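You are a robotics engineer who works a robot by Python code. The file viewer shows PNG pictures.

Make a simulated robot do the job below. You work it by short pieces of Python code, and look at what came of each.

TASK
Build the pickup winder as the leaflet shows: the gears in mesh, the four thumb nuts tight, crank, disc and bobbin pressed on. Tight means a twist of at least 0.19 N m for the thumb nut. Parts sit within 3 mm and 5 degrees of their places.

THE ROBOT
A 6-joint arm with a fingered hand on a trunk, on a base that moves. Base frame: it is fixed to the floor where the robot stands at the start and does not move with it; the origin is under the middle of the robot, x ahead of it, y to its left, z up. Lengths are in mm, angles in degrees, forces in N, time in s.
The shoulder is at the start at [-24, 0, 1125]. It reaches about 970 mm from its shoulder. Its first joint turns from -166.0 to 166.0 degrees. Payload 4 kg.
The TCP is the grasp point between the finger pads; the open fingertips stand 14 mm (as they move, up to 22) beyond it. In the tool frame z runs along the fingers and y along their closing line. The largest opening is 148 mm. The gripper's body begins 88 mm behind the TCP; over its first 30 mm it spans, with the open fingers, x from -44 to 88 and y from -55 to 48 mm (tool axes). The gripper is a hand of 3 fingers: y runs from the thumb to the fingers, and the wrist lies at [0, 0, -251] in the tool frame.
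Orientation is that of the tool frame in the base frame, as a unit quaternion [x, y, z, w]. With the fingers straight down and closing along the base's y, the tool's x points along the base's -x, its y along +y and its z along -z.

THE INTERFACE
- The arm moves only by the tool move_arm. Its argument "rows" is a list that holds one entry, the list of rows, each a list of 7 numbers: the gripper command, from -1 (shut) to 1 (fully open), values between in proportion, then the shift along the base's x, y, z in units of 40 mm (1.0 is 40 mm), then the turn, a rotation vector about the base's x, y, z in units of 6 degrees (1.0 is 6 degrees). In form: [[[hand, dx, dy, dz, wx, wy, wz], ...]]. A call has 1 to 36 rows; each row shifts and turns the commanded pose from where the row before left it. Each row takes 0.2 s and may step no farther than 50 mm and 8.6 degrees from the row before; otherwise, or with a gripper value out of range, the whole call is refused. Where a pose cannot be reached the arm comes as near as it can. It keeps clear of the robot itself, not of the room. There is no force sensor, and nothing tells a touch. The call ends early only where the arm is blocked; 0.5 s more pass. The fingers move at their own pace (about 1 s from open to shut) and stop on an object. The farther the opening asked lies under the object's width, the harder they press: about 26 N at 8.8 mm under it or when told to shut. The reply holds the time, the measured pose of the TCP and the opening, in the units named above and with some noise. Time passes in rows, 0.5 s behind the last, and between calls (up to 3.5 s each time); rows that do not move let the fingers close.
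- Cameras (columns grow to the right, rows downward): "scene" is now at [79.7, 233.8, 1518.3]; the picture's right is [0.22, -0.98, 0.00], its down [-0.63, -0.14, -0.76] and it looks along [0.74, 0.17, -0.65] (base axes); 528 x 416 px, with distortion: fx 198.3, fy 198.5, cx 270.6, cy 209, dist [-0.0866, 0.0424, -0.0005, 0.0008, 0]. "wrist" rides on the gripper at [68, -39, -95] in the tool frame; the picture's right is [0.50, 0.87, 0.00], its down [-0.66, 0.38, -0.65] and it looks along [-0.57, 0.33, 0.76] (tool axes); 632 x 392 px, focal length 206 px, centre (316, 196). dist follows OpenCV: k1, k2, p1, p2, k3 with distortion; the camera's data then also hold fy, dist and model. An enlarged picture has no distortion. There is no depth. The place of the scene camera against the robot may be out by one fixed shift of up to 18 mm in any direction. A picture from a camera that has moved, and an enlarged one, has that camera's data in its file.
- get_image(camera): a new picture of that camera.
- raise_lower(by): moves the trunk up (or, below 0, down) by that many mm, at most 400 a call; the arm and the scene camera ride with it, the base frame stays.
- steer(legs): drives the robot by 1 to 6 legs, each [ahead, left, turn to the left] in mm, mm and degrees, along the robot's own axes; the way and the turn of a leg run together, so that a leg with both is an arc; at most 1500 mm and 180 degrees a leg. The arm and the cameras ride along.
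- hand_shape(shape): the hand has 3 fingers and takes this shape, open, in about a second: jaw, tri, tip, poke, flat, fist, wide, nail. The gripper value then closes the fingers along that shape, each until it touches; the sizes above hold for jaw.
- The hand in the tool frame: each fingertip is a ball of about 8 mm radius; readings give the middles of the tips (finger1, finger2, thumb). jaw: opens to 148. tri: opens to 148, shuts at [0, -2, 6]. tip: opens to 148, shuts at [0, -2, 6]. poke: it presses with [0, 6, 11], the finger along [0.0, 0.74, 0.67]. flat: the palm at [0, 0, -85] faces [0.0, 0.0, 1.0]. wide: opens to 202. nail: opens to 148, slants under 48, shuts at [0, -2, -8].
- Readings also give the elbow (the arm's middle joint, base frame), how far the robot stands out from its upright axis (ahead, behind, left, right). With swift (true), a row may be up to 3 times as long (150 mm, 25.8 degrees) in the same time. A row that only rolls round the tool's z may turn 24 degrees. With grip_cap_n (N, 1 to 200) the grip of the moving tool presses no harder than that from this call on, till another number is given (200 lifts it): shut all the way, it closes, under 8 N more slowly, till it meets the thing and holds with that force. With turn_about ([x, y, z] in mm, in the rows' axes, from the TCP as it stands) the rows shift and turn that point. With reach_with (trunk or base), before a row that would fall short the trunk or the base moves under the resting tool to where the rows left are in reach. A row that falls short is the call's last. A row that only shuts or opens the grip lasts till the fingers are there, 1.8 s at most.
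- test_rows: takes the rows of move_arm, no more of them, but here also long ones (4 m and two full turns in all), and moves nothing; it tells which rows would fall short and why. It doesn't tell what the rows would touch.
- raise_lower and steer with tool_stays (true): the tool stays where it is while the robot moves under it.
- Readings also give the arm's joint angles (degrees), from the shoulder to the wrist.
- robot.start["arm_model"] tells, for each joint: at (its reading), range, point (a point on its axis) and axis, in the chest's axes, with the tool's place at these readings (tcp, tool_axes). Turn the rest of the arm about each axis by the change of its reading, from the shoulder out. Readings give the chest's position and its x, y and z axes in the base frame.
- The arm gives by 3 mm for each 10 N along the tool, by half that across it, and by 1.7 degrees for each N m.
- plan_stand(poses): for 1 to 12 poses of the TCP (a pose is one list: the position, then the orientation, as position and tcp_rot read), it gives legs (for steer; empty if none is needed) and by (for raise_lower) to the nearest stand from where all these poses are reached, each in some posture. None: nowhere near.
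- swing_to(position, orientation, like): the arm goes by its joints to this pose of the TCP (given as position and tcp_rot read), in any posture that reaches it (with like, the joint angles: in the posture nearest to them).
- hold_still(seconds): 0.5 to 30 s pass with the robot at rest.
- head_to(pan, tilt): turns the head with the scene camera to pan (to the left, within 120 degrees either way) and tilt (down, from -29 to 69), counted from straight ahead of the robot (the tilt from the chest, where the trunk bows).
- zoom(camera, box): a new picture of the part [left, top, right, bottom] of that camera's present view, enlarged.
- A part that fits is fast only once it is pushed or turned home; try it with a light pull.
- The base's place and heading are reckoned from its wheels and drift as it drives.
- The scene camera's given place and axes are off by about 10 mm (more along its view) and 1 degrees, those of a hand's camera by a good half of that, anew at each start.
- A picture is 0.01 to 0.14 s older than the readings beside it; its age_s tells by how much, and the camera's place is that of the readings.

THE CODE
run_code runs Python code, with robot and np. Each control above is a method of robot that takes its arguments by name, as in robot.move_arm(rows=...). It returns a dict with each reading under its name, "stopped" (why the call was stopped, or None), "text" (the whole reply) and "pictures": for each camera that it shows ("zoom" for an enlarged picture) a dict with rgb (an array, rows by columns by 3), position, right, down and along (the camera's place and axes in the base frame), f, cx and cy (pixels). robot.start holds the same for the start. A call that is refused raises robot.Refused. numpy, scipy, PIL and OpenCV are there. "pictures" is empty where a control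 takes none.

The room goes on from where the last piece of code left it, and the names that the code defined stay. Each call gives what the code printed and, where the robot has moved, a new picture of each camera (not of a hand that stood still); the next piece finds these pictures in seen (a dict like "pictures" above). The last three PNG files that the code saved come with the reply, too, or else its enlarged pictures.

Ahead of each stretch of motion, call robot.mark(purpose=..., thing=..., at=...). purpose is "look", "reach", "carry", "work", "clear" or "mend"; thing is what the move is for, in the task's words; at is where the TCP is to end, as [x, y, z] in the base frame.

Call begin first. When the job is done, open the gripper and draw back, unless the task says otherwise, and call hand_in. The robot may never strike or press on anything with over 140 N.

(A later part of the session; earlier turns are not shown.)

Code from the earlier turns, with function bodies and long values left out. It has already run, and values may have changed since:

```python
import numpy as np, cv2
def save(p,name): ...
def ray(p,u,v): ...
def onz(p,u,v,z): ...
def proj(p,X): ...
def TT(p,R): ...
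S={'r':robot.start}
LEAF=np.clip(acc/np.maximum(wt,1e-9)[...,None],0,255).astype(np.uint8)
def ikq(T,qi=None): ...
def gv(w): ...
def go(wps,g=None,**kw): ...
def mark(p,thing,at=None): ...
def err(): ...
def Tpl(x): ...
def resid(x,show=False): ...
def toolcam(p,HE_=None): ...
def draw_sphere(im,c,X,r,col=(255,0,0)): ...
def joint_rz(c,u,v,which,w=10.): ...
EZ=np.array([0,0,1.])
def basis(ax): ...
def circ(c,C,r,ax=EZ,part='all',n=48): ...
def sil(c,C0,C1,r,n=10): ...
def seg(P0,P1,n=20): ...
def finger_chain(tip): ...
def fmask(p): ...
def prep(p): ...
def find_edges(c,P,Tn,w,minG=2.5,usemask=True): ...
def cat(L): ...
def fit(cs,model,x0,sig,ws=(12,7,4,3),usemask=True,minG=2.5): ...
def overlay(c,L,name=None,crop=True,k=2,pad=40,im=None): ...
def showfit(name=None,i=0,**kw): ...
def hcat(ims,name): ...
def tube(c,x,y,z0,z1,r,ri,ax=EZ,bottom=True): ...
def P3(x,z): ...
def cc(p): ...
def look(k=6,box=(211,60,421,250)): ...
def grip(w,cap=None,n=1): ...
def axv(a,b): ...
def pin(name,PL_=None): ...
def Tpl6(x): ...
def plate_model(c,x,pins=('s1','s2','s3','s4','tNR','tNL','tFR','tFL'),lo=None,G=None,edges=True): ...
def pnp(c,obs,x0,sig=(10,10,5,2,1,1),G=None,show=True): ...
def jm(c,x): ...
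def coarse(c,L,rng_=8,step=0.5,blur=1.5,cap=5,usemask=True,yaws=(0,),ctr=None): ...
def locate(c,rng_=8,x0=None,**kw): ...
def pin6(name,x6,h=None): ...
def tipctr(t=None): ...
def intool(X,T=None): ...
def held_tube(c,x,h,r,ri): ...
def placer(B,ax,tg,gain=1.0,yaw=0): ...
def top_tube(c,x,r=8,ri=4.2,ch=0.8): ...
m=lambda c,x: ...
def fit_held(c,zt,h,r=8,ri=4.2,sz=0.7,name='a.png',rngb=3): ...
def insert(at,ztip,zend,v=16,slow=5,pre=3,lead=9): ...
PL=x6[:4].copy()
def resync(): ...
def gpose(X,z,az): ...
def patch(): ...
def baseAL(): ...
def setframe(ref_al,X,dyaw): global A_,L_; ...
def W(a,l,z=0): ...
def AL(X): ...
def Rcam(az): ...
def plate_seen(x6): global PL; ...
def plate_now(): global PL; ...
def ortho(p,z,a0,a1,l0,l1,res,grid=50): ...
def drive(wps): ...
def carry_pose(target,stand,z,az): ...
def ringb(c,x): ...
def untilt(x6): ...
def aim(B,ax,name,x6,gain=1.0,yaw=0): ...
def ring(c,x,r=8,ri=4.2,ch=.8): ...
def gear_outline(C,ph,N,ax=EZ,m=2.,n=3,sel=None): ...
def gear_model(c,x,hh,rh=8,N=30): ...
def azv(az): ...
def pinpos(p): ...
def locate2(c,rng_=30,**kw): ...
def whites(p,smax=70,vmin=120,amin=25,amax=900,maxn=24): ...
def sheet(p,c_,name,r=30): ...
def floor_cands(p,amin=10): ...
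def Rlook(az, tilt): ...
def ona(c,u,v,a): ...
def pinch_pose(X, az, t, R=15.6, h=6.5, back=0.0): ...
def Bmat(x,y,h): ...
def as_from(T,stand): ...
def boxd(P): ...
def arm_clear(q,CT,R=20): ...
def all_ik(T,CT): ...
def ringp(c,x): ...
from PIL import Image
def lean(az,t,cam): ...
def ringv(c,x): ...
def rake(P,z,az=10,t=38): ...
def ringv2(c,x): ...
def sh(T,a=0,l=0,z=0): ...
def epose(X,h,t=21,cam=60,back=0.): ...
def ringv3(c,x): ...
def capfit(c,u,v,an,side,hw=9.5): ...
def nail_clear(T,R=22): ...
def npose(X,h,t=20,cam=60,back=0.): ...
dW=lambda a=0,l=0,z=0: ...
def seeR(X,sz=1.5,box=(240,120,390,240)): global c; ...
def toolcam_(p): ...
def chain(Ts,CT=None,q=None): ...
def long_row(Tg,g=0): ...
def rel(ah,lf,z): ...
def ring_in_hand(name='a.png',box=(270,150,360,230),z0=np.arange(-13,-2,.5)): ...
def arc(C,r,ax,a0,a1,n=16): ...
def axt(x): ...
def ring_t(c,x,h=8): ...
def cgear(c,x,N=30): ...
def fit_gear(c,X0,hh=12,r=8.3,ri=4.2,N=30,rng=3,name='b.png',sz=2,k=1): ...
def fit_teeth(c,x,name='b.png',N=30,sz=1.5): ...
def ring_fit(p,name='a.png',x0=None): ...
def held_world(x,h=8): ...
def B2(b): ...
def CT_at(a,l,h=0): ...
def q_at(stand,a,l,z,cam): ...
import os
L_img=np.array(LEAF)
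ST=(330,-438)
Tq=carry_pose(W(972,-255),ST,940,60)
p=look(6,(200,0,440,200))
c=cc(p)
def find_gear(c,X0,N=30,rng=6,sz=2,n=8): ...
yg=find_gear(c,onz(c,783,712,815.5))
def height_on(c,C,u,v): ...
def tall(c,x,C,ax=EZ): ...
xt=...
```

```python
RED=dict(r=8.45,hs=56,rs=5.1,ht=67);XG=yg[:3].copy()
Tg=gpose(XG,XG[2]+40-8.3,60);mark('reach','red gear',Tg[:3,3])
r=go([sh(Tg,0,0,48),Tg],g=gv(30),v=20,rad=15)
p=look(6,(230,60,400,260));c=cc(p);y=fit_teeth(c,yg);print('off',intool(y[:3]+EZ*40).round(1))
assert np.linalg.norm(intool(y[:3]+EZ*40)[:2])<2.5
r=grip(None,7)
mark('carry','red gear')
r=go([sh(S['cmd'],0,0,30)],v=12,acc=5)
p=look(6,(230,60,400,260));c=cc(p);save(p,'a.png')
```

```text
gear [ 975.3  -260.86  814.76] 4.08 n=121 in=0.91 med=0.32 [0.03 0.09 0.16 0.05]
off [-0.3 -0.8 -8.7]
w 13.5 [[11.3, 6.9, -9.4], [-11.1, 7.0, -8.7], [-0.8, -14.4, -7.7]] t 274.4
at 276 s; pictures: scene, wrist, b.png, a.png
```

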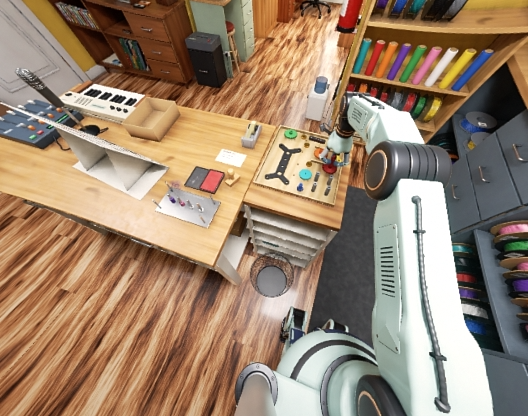

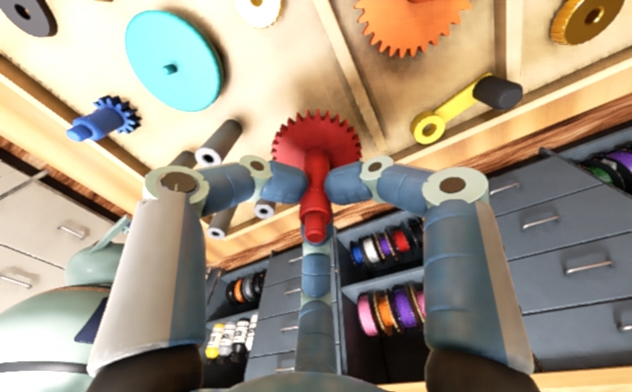

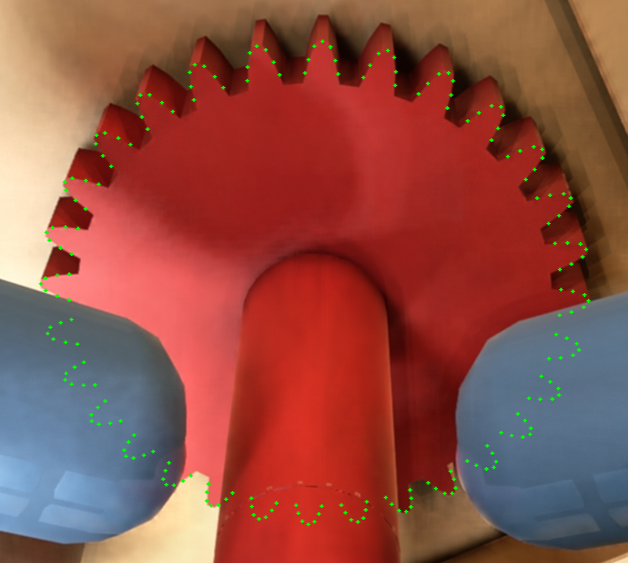

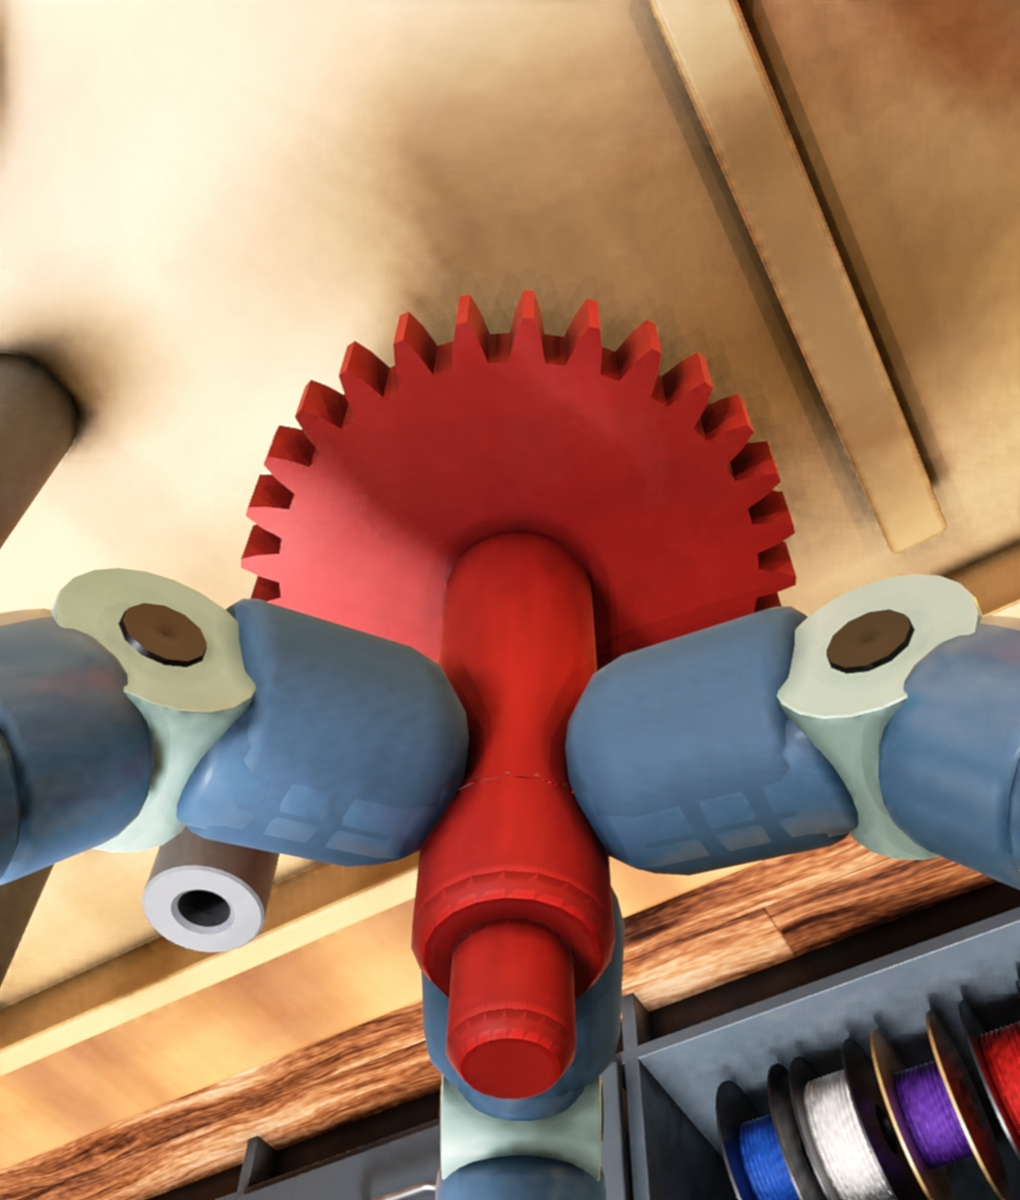

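```python
def hg_pose(x):
    ax=axv(x[3],x[4]);return np.array([x[0],x[1],S['ztips']])-ax*x[2],ax
def held_gear(c,x,G):
    C,ax=hg_pose(x);L=[gear_outline(C,x[5],G.get('N',30),ax)]
    if 'ht' in G: L+=[sil(c,C+ax*3,C+ax*(G['hs']-3),G['r'],20),circ(c,C,G['r'],ax,(-50,50),20),circ(c,C+ax*x[6],x[7],ax,n=36),sil(c,C+ax*(G['hs']+2),C+ax*(G['ht']-3),G['rs'],8)]
    else: L+=[circ(c,C+ax*G['hs'],G['ri']+.8,ax),circ(c,C+ax*(G['hs']-.8),G['ri'],ax,(110,250)),circ(c,C+ax*(G['hs']-.5),G['r'],ax,(-22,22),12),circ(c,C,G['r'],ax,(-30,30),12)]
    return L
def fit_hg(c,G,s0,name='b.png',x0=None,tl=(-4,-2,0,2,4)):
    o=(S['cmd']@np.r_[tipctr()[0],1])[:3];S['ztips']=o[2];N=G.get('N',30);ex=[G.get('ht',0),G.get('rtop',3.5)]
    if x0 is None:
        best=None
        for s_ in (s0-1.5,s0,s0+1.5):
          for ph in np.arange(0,360/N,360/N/8):
            x=np.r_[o[:2],s_,0,0,ph,ex];s,d,_=coarse(c,held_gear(c,x,G)[:1],3,.5,blur=1.5)
            if best is None or s>best[0]:best=(s,d,x)
        x0=best[2].copy();x0[3:5]=-np.degrees(best[1][:2]/max(x0[2],25))
    x=fit(c,lambda c,x:held_gear(c,x,G)[:1],x0,[.3,.3,2,3,3,3,.01,.01],ws=(7,5))
    x=fit(c,lambda c,x:held_gear(c,x,G),x,[.4,.4,2,3,3,3,.5,.3],ws=(7,5,4,3),minG=1.2)
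    C,ax=hg_pose(x);print('gear in tool',intool(C).round(2),'tilt',x[3:5].round(2),'ph',x[5].round(2),'s',x[2].round(1),x[6:].round(1),S['q'],S['sd'][:6].round(2));showfit(name,k=1);return x,C,ax
xh,C,ax=fit_hg(c,RED,40,'a.png')
Th=TT(W(631,150,945),Rcam(90));mark('carry','red gear',W(631,158,862))
r=go([sh(S['cmd'],0,0,62),Th],v=32,acc=8,rad=45);err()
p=look(6,(150,0,480,260));c=cc(p)
xh,C,ax=fit_hg(c,RED,40)
LO={'s4':28,'s3':19,'s2':10}
x6=locate2(c,lo=LO,pins=('s2','s3','s4','tNL','tFL'));showfit('c.png',k=1)
```

```text
gear in tool [ 0.84 -0.94 30.14] tilt [ 0.29 -0.87] ph 3.86 s 39.3 [67.   3.5] n=147 in=0.86 med=0.43 [0.04 0.17 0.21 0.09 0.26 0.09]
cam-cmd [ 1.89 -0.96 -1.66] [-0.29  0.01 -0.1 ] read-cmd [ 1.9 -0.2 -0.7] w 13.4 q [-62.6  54.1  53.9  -7.5  68.8  94.3] t 280.6
gear in tool [ 1.24 -1.38 29.94] tilt [ 1.01 -0.9 ] ph 10.5 s 39.1 [67.   3.5] n=147 in=0.79 med=0.46 [0.08 0.17 0.21 0.14 0.26 0.08]
plate [627.01 189.35 815.02] [31.12 -0.13  0.31] n=137 in=0.66 med=0.51
at 281 s; pictures: scene, wrist, a.png, b.png, c.png
```

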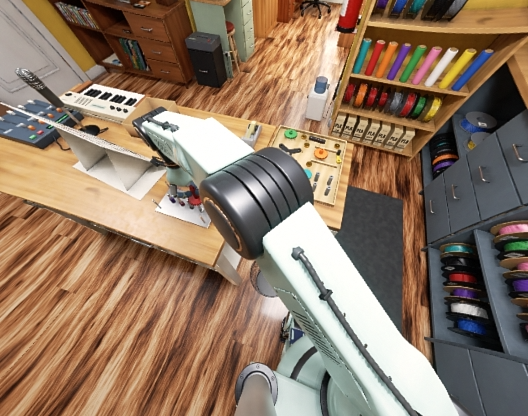

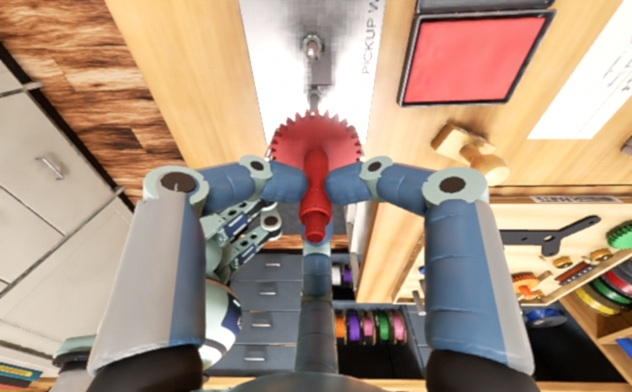

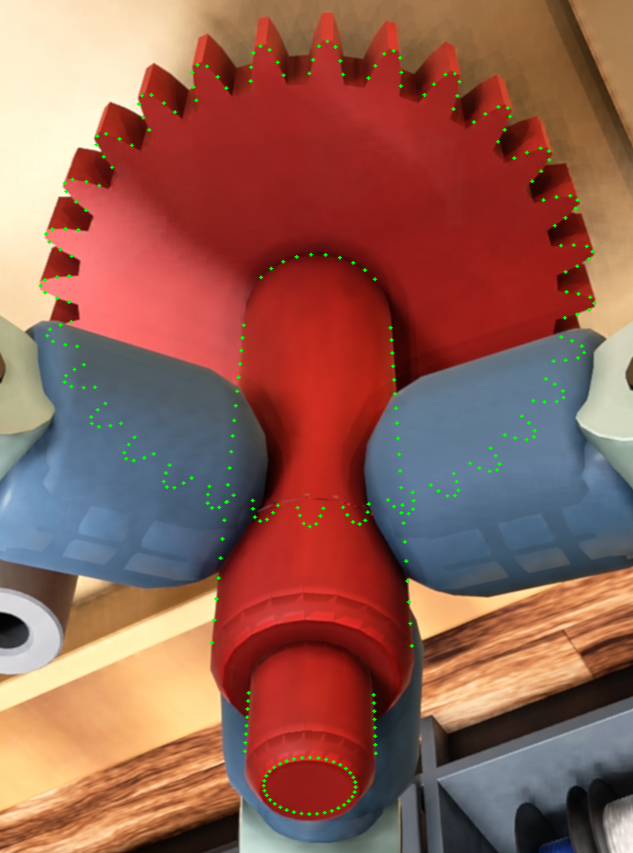

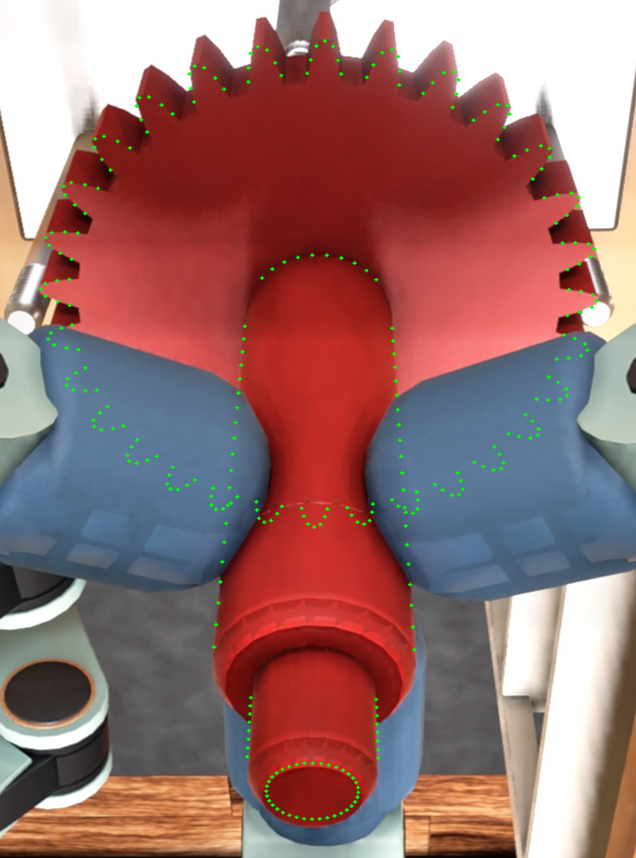

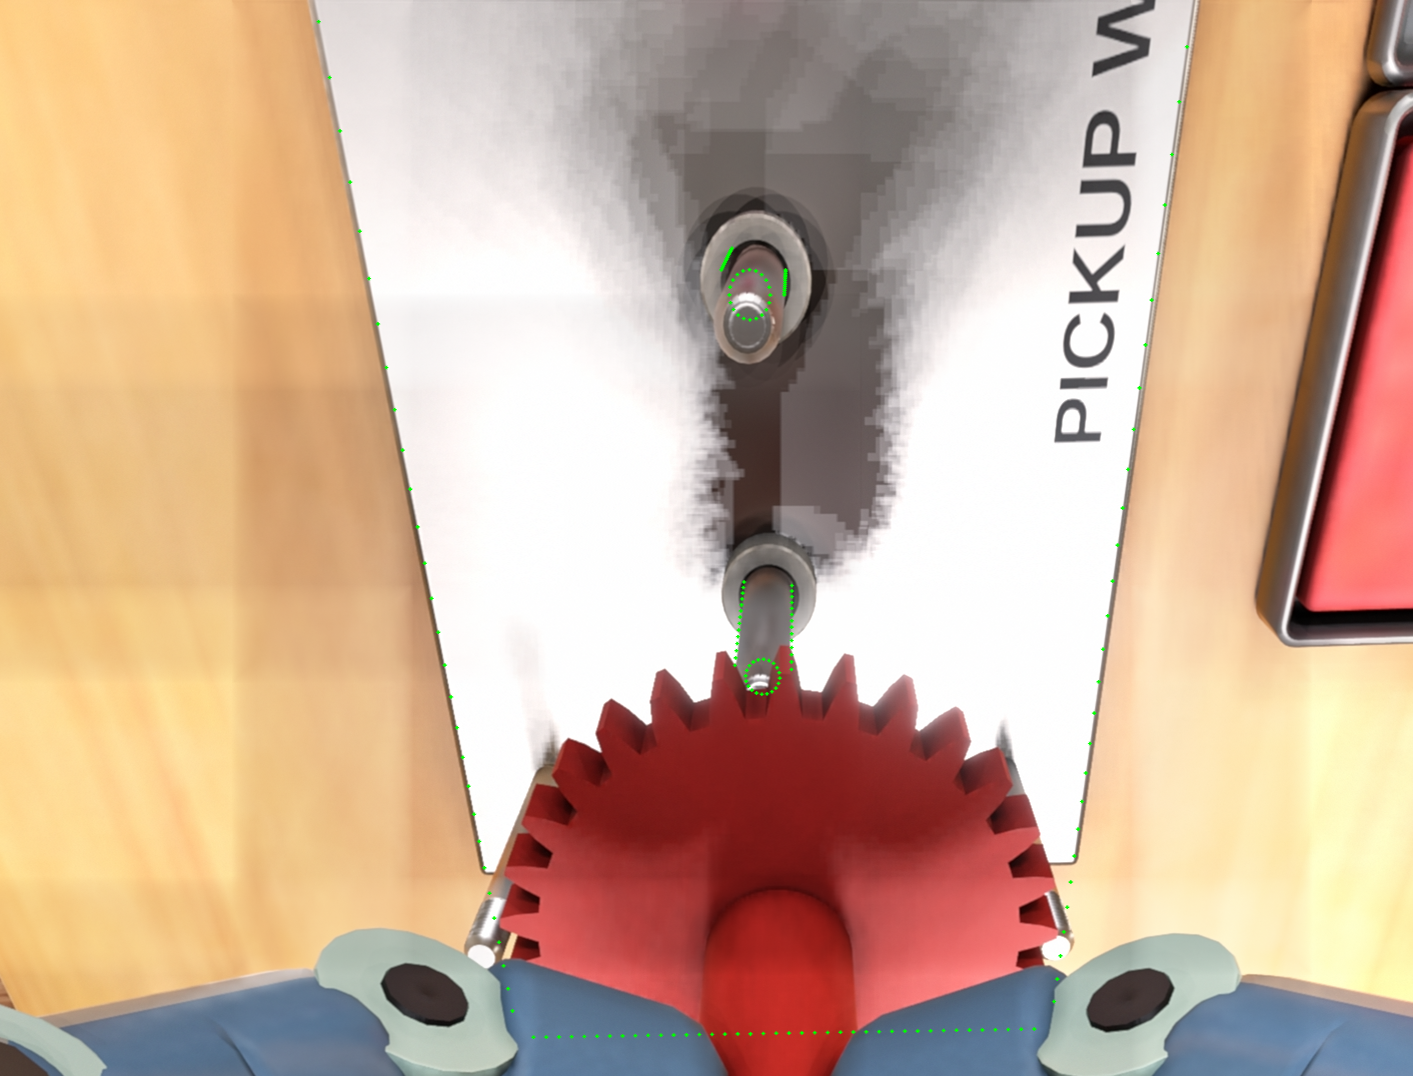

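```python
def mask_cyl(c,C0,C1,r):
    prep(c);ax=(C1-C0)/np.linalg.norm(C1-C0);P_=np.vstack([circ(c,C0,r,ax)[0],circ(c,C1,r,ax)[0]]);uv=proj(c,P_).astype(np.int32)
    c['fm']=c['fm'].copy();cv2.fillConvexPoly(c['fm'],cv2.convexHull(uv),1)
def unmask(c): c['fm']=fmask(c)
mask_cyl(c,C-ax*8,C,33)
LO={'s4':28,'s3':19,'s2':10,'s1':10}
x0=np.r_[W(627,227,813.8),PL[3],0,0]
x6=locate(c,6,x0,lo=LO);showfit('c.png',k=1)
print(AL(pin6('s1',x6)),AL(C-ax*8))
```

```text
plate [626.13 228.68 815.1 ] [31.14 -0.09 -0.01] n=138 in=0.88 med=0.32
[627.371 165.777 871.193] [630.368 151.946 907.064]
at 281 s; pictures: c.png
```

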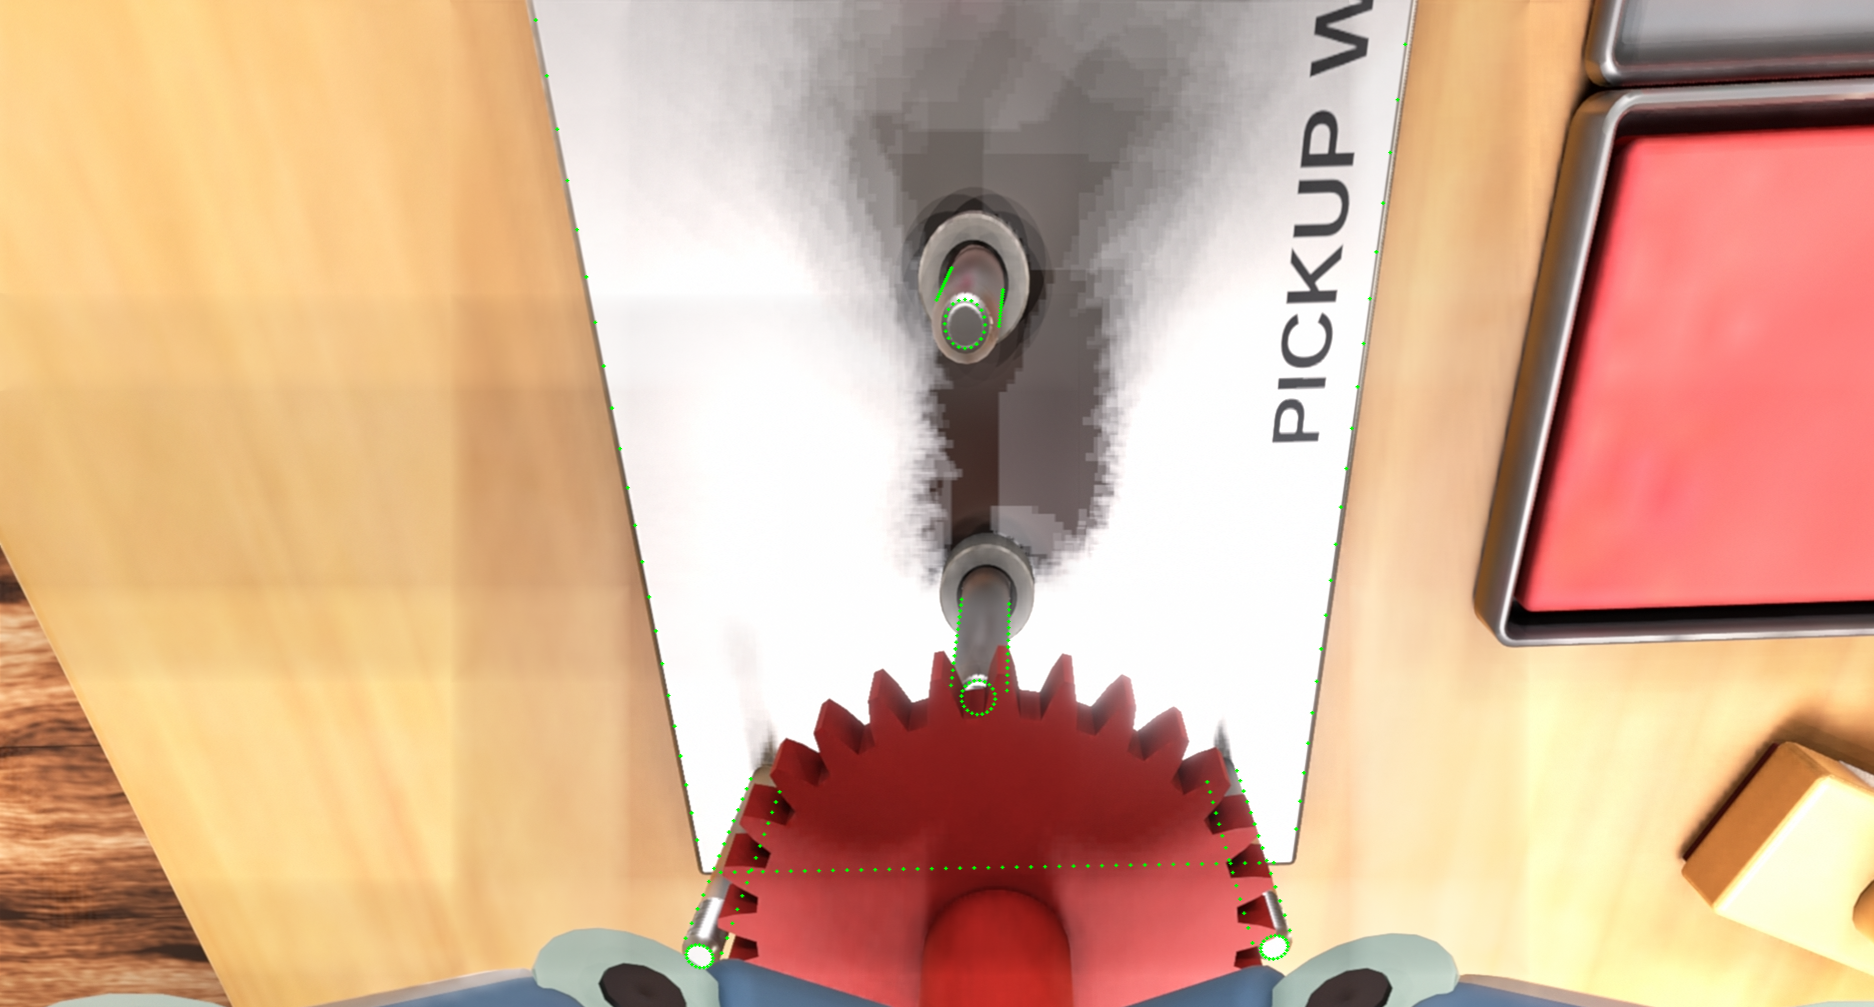

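```python
plate_seen(x6)
B=C-ax*8;at,tg=aim(B,ax,'s1',x6,1.0);zt=pin6('s1',x6)[2]
r=go([at(zt+7)],v=15,acc=5)
p=look(6,(150,0,480,260));c=cc(p)
xh,C,ax=fit_hg(c,RED,39);mask_cyl(c,C-ax*8,C,33)
x6=locate(c,3,lo=LO);showfit('c.png',k=1)
B=C-ax*8;at,tg=aim(B,ax,'s1',x6,1.0);print('off',(tg-B).round(2))
```

```text
gear in tool [ 1.62 -1.13 30.2 ] tilt [-1.01 -0.37] ph 10.63 s 38.9 [67.   3.5] n=144 in=0.80 med=0.46 [0.08 0.16 0.18 0.13 0.25 0.08]
plate [629.81 220.45 814.31] [31.13 -0.21  0.09] n=109 in=0.70 med=0.34
off [-0.9 -1.5 -7.4]
at 282 s; pictures: scene, wrist, b.png, c.png
```

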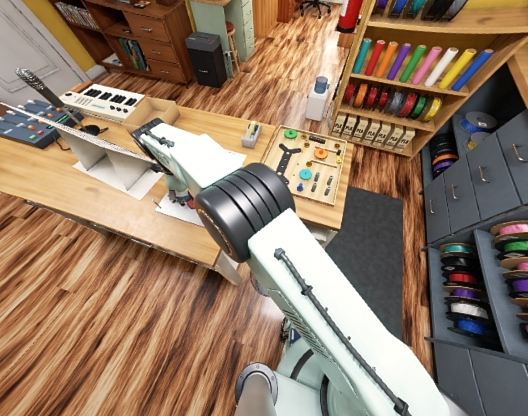

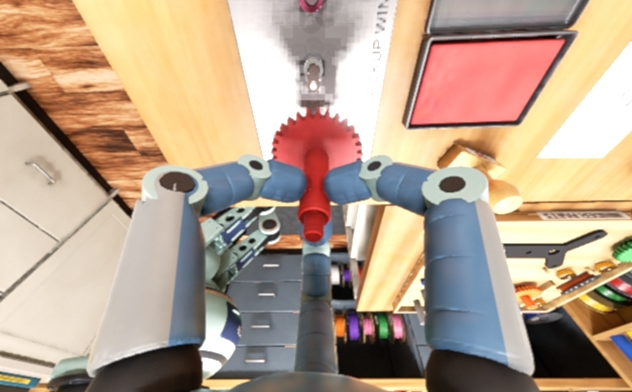

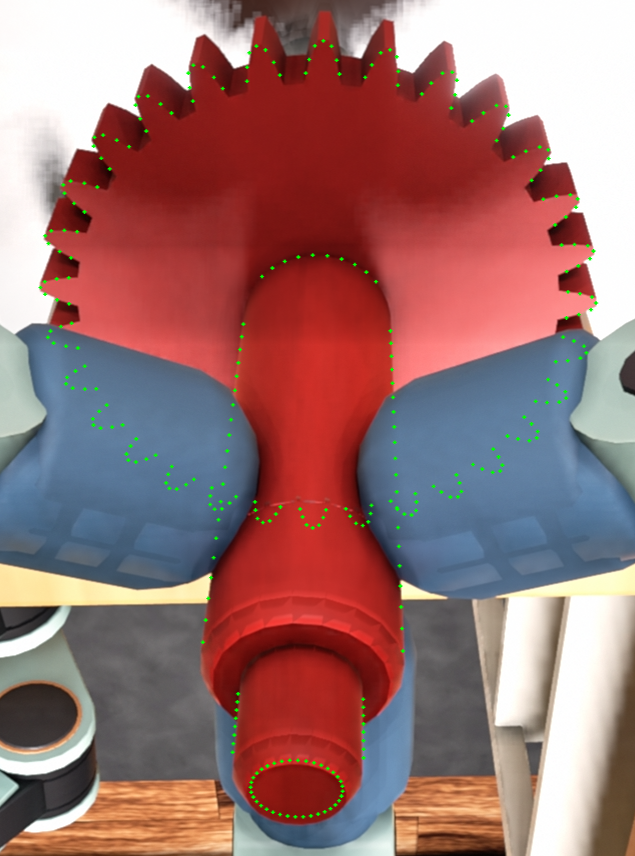

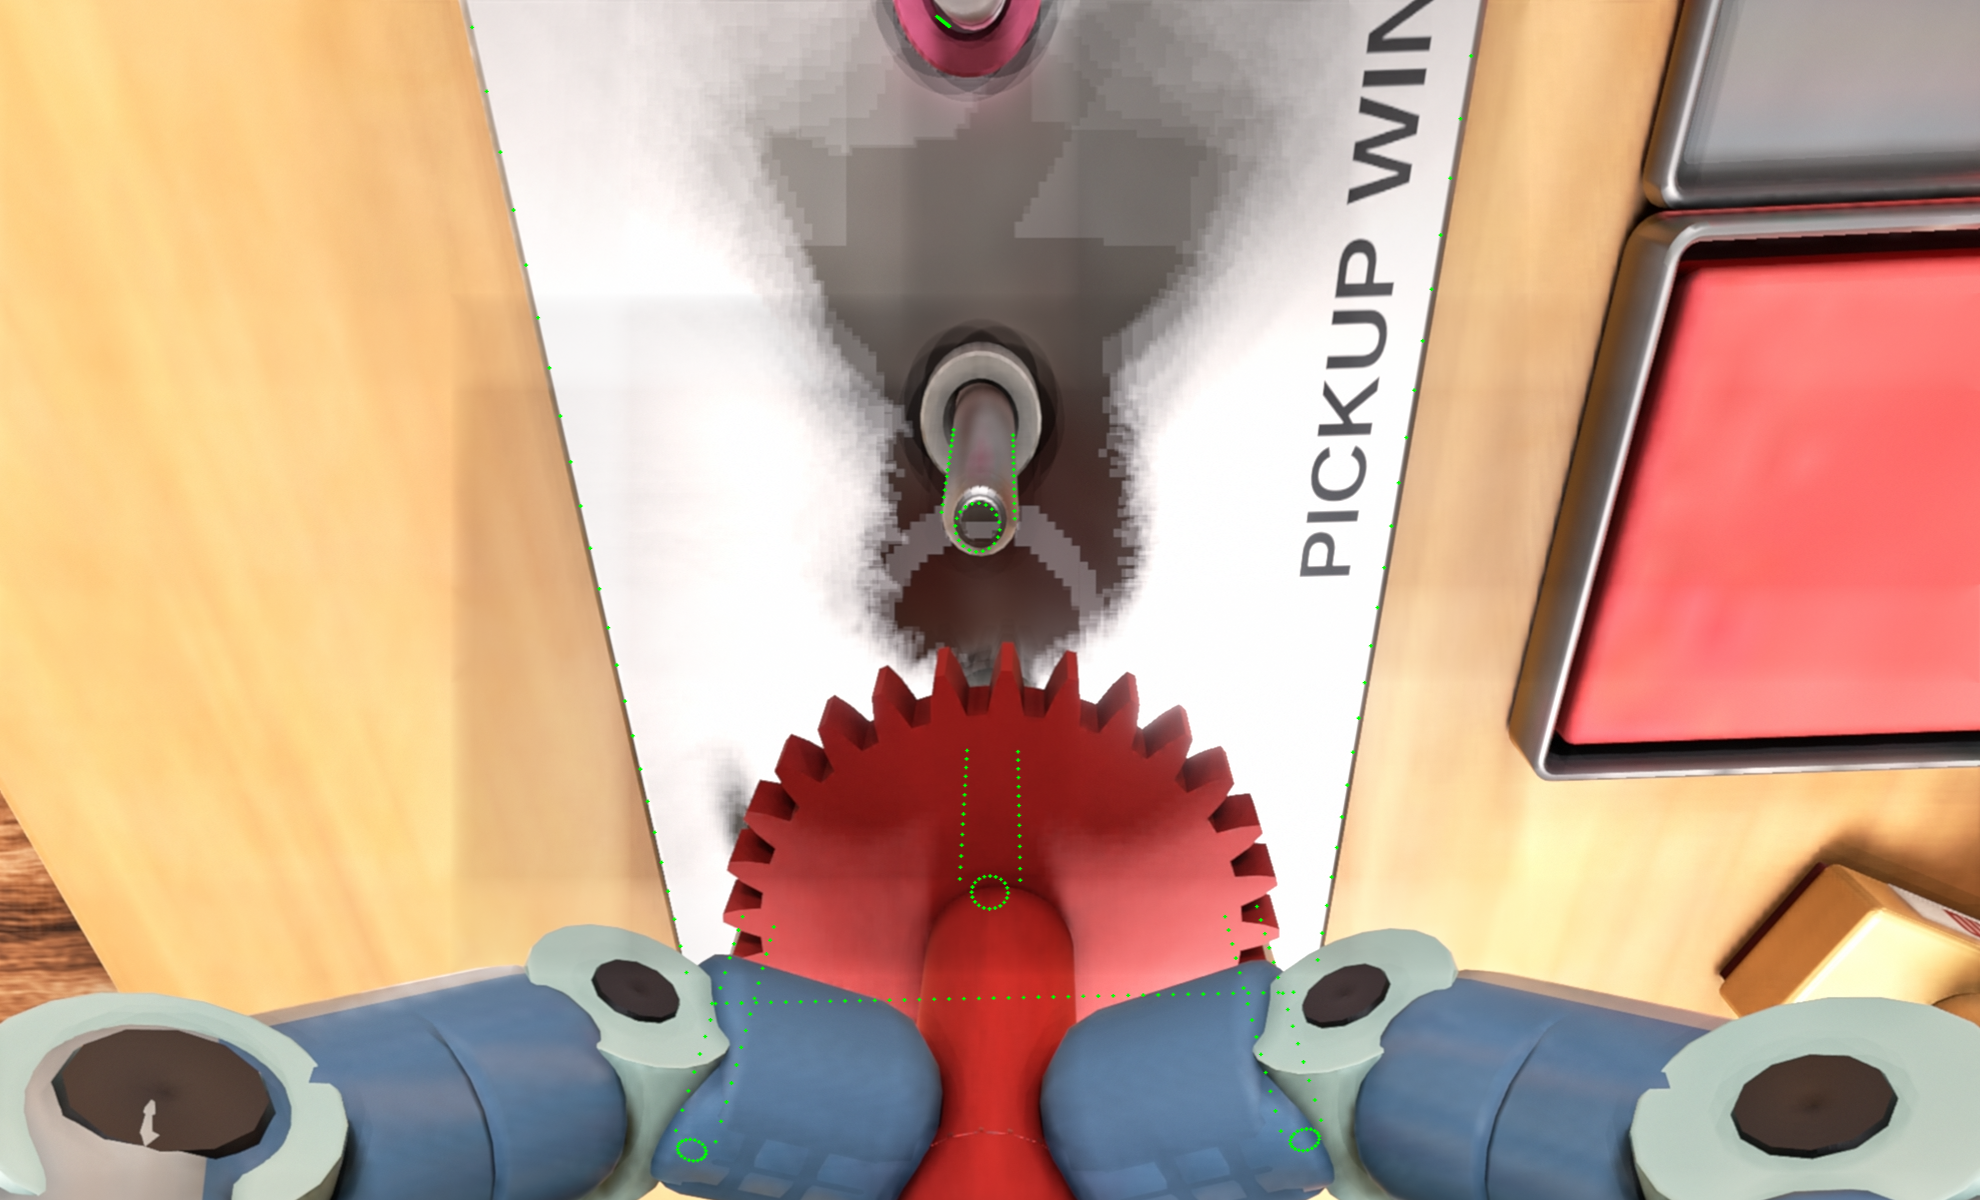

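```python
at,tg=aim(B,ax,'s1',x6,0.7);zt=pin6('s1',x6)[2]
r=insert(at,zt,zt-47.5,v=12,slow=4,pre=1);err()
p=look(6,(150,0,480,260));c=cc(p)
xh,C,ax=fit_hg(c,RED,39);mask_cyl(c,C-ax*8,C,33)
x6=locate(c,3,lo=LO);showfit('c.png',k=1)
print('gear bottom over plate',(C-ax*8-pin6('s1',x6,0)).round(2))
```

```text
cam-cmd [ 2.33 -2.03 -1.63] [ 0.04  0.22 -0.23] read-cmd [ 3.7 -0.3  0.8] w 13.5 q [-62.7  63.6  48.9  -7.9  65.5  95.1] t 284.4
gear in tool [ 1.48 -0.39 30.46] tilt [-1.12 -0.03] ph 10.8 s 39.1 [67.   3.5] n=144 in=0.76 med=0.34 [0.07 0.15 0.19 0.11 0.23 0.07]
plate [630.32 221.6  812.93] [31.12 -0.32 -0.  ] n=86 in=0.91 med=0.39
gear bottom over plate [ 0.98 -1.13  9.5 ]
at 284 s; pictures: scene, wrist, b.png, c.png
```

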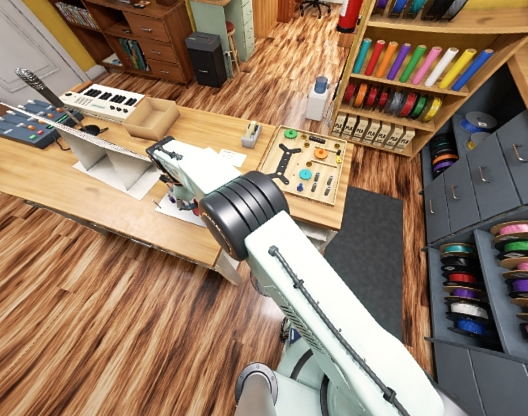

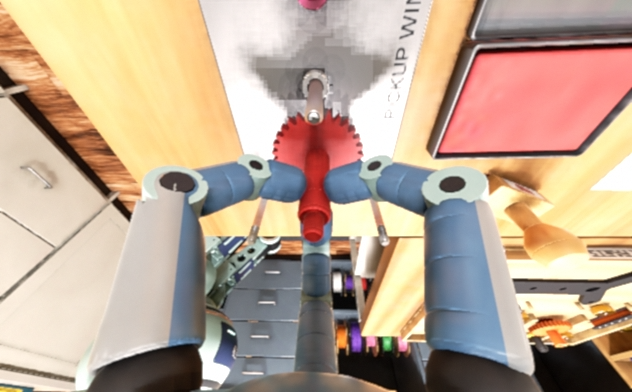

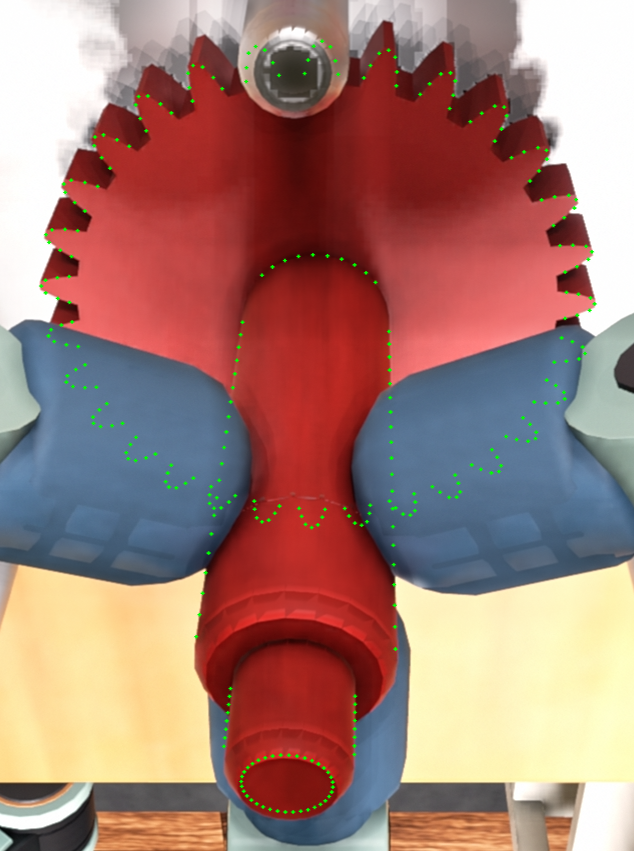

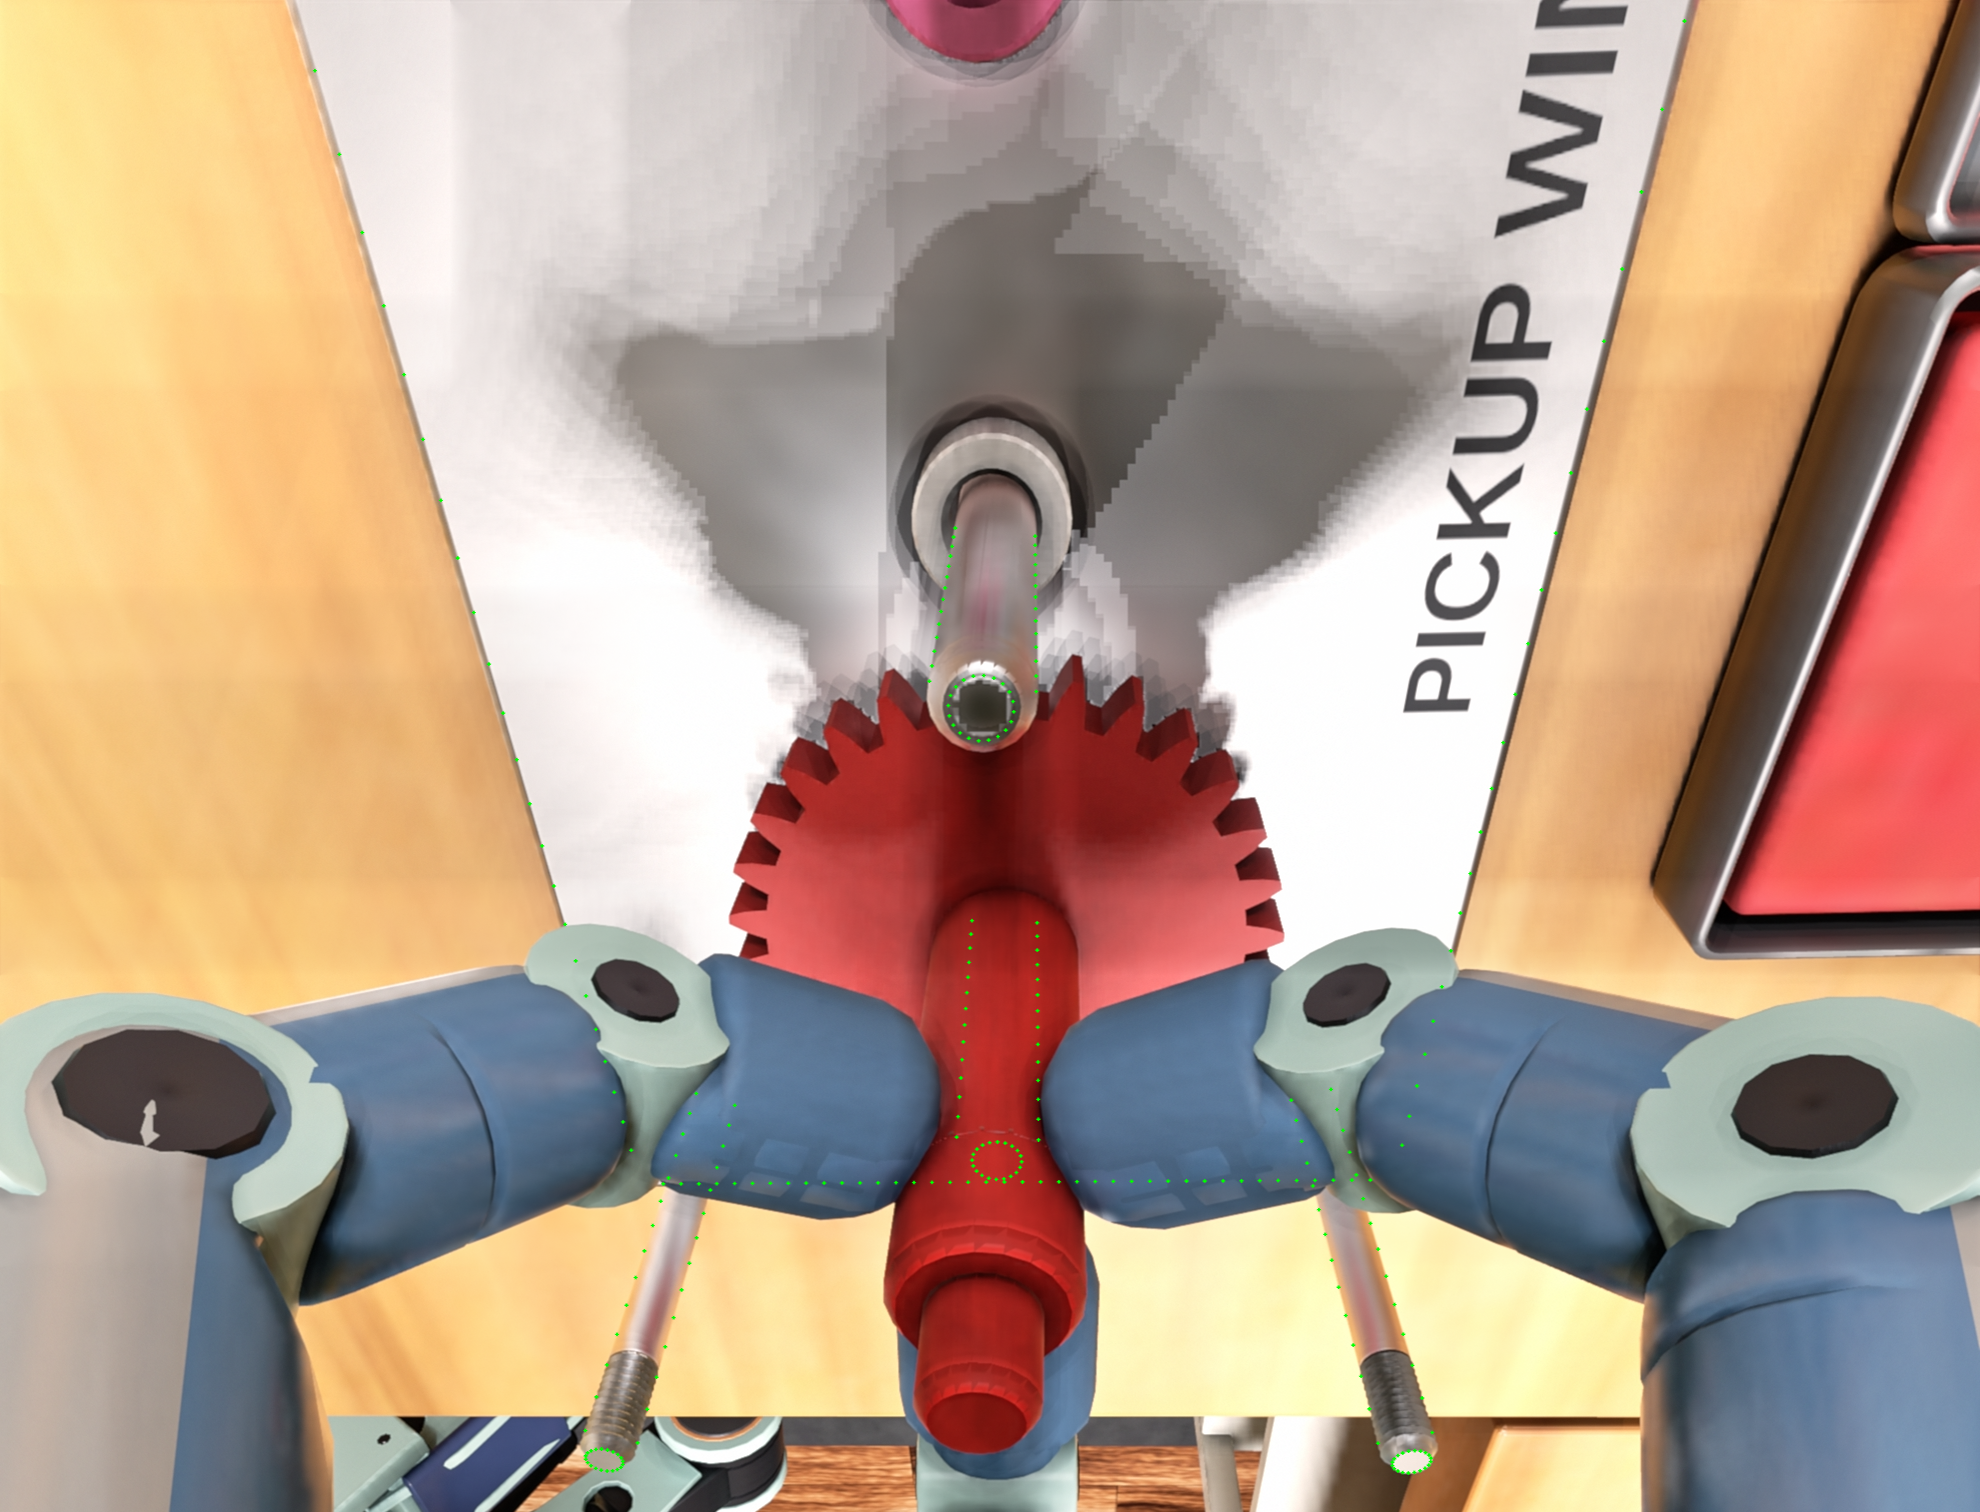

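```python
c0=cc(look(1,(0,0,632,392)))
for nm,X_ in (('orange',W(1068,-222,815)),('green',W(1145,-45,815))):
    u,v=proj(c0,X_)[0];print(nm,u,v)
    p=look(6,(int(u-52),int(v-32),int(u+53),int(v+33)));globals()['v_'+nm]=cc(p)
    Image.fromarray(p['rgb'][::-1,::-1]).resize((1260,780),Image.BICUBIC).save(nm+'.png')
```

```text
orange 544.858326901835 323.4404269547156
green 698.9080417789712 281.5253039362418
at 284 s; pictures: orange.png, green.png
```

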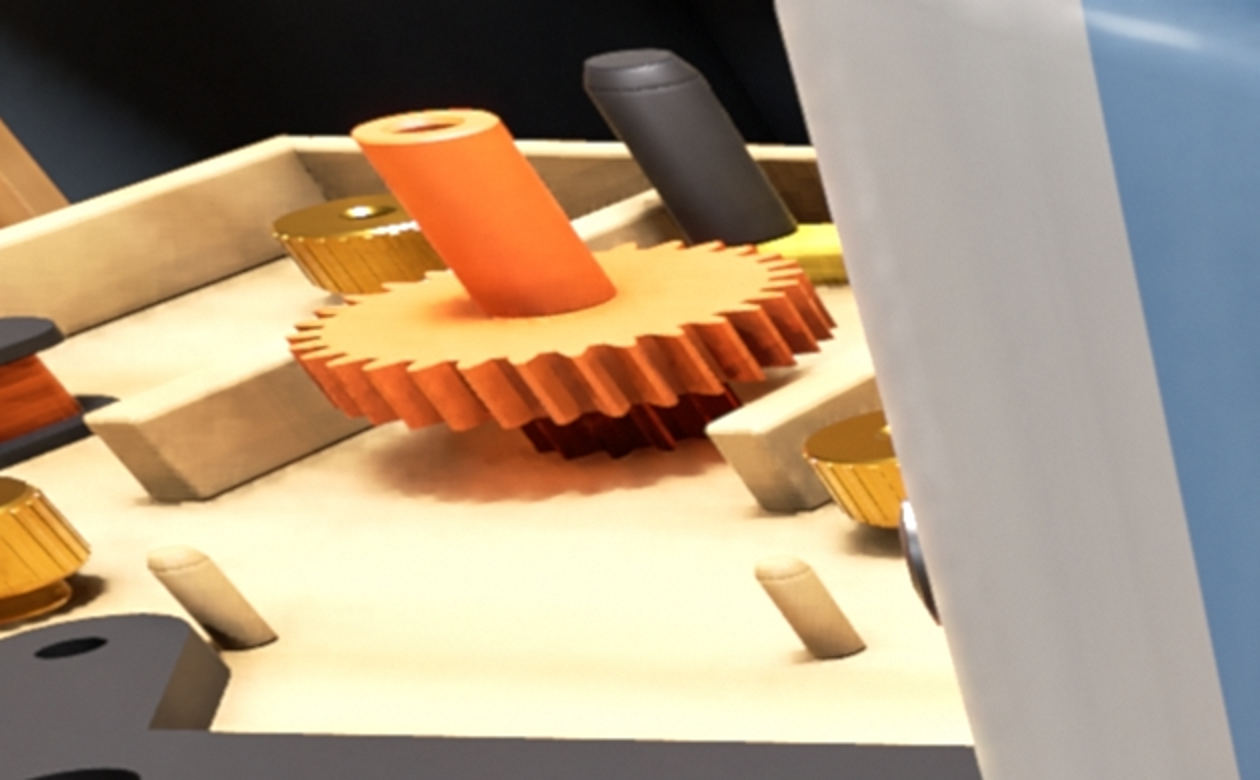

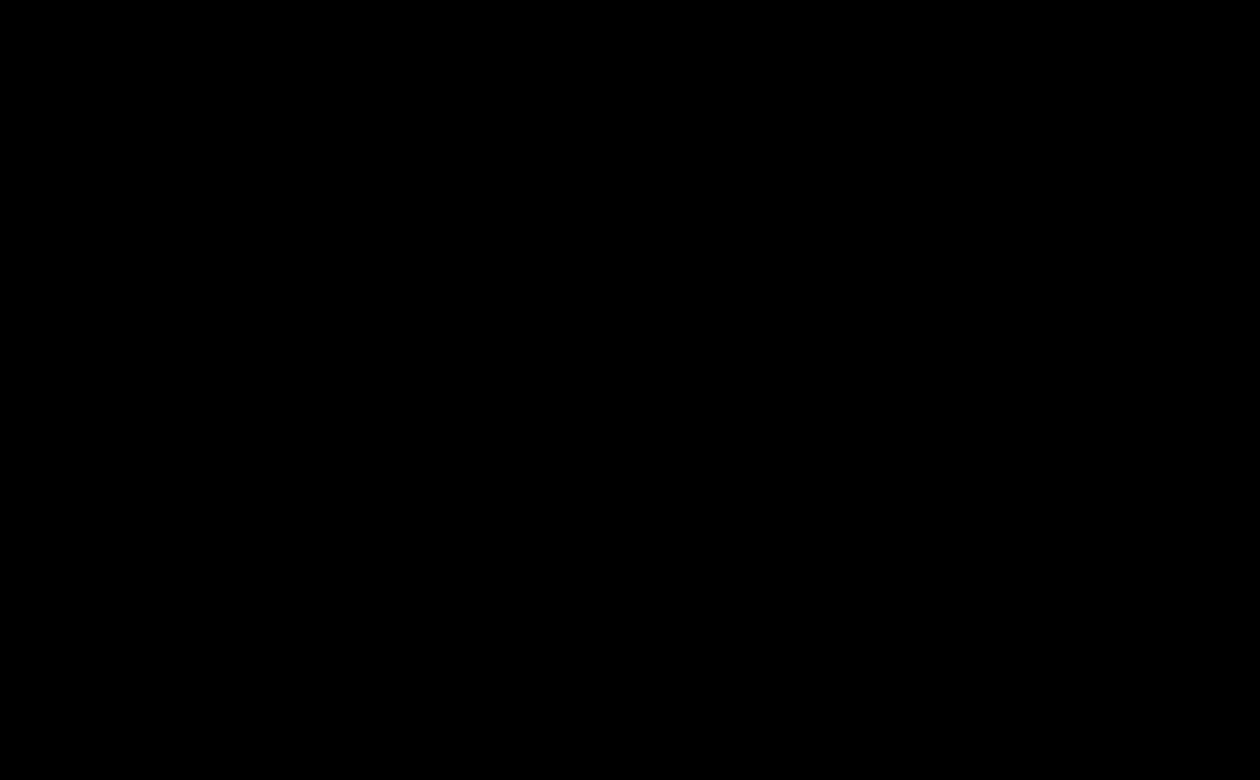

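```python
def gear_poly(ph,N,m=2.,bl=0.15):
    rp=m*N/2;rb=rp*np.cos(np.radians(20));inv=lambda r:(lambda a:np.tan(a)-a)(np.arccos(min(1,rb/r)));half=lambda r:np.pi/2/N-bl/rp+inv(rp)-inv(r)
    rr=np.linspace(rp-1.25*m,rp+m,6);P_=[]
    for k in range(N):
        a=np.radians(ph)+2*np.pi*k/N
        P_+=[(r,a-half(r)) for r in rr]+[(r,a+half(r)) for r in rr[::-1]]
    P_=np.array(P_);return np.c_[P_[:,0]*np.cos(P_[:,1]),P_[:,0]*np.sin(P_[:,1]),0*P_[:,0]]
def prism_mask(c,P2,C,z0,z1,box,k=4):
    x0,y0,x1,y1=box;m_=np.zeros(((y1-y0)*k,(x1-x0)*k),np.uint8)
    f=lambda z:(((proj(c,P2+C+EZ*z)-[x0,y0]+.5)*k-.5)*16).astype(np.int32)
    a_,b_=f(z0),f(z1);cv2.fillPoly(m_,[a_],1,8,4);cv2.fillPoly(m_,[b_],1,8,4)
    for i in range(len(a_)):cv2.fillConvexPoly(m_,np.array([a_[i-1],a_[i],b_[i],b_[i-1]]),1,8,4)
    return m_
cv_=v_orange;prep(cv_);cv_['fm']=np.zeros_like(cv_['fm'])
H_,W_=cv_['rgb'].shape[:2];fl=lambda u,v:(W_-1-u/2,H_-1-v/2)
X0=onz(cv_,*fl(545,300),823.5);print(AL(X0))
def oview(c,x):
    C=np.array(x[:3]);return [gear_outline(C,x[3],30),sil(c,C+EZ*2,C+EZ*20,8.4,10),circ(c,C+EZ*x[4],8.2,EZ,(100,260))]
best=None
for ph in np.arange(0,12,1.):
    s,d,_=coarse(cv_,oview(cv_,np.r_[X0,ph,23])[:2],8,.5,usemask=False,blur=1)
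    if best is None or s>best[0]:best=(s,d,ph)
xo=fit(cv_,oview,np.r_[X0+best[1],best[2],23],[5,5,2,3,2],ws=(4,3,3),usemask=False,minG=1.5);print(AL(xo[:3]),xo[3:],S['q'],S['sd'].round(2))
im=overlay(cv_,oview(cv_,xo),None,k=4,pad=40)[::-1,::-1];Image.fromarray(im).save('a.png')
```

```text
[1083.543 -235.73   823.5  ]
[1070.582 -222.921  826.736] [ 5.42  23.576] n=241 in=0.72 med=0.53 [2.29 0.67 0.49 0.17 0.12]
at 284 s; pictures: a.png
```

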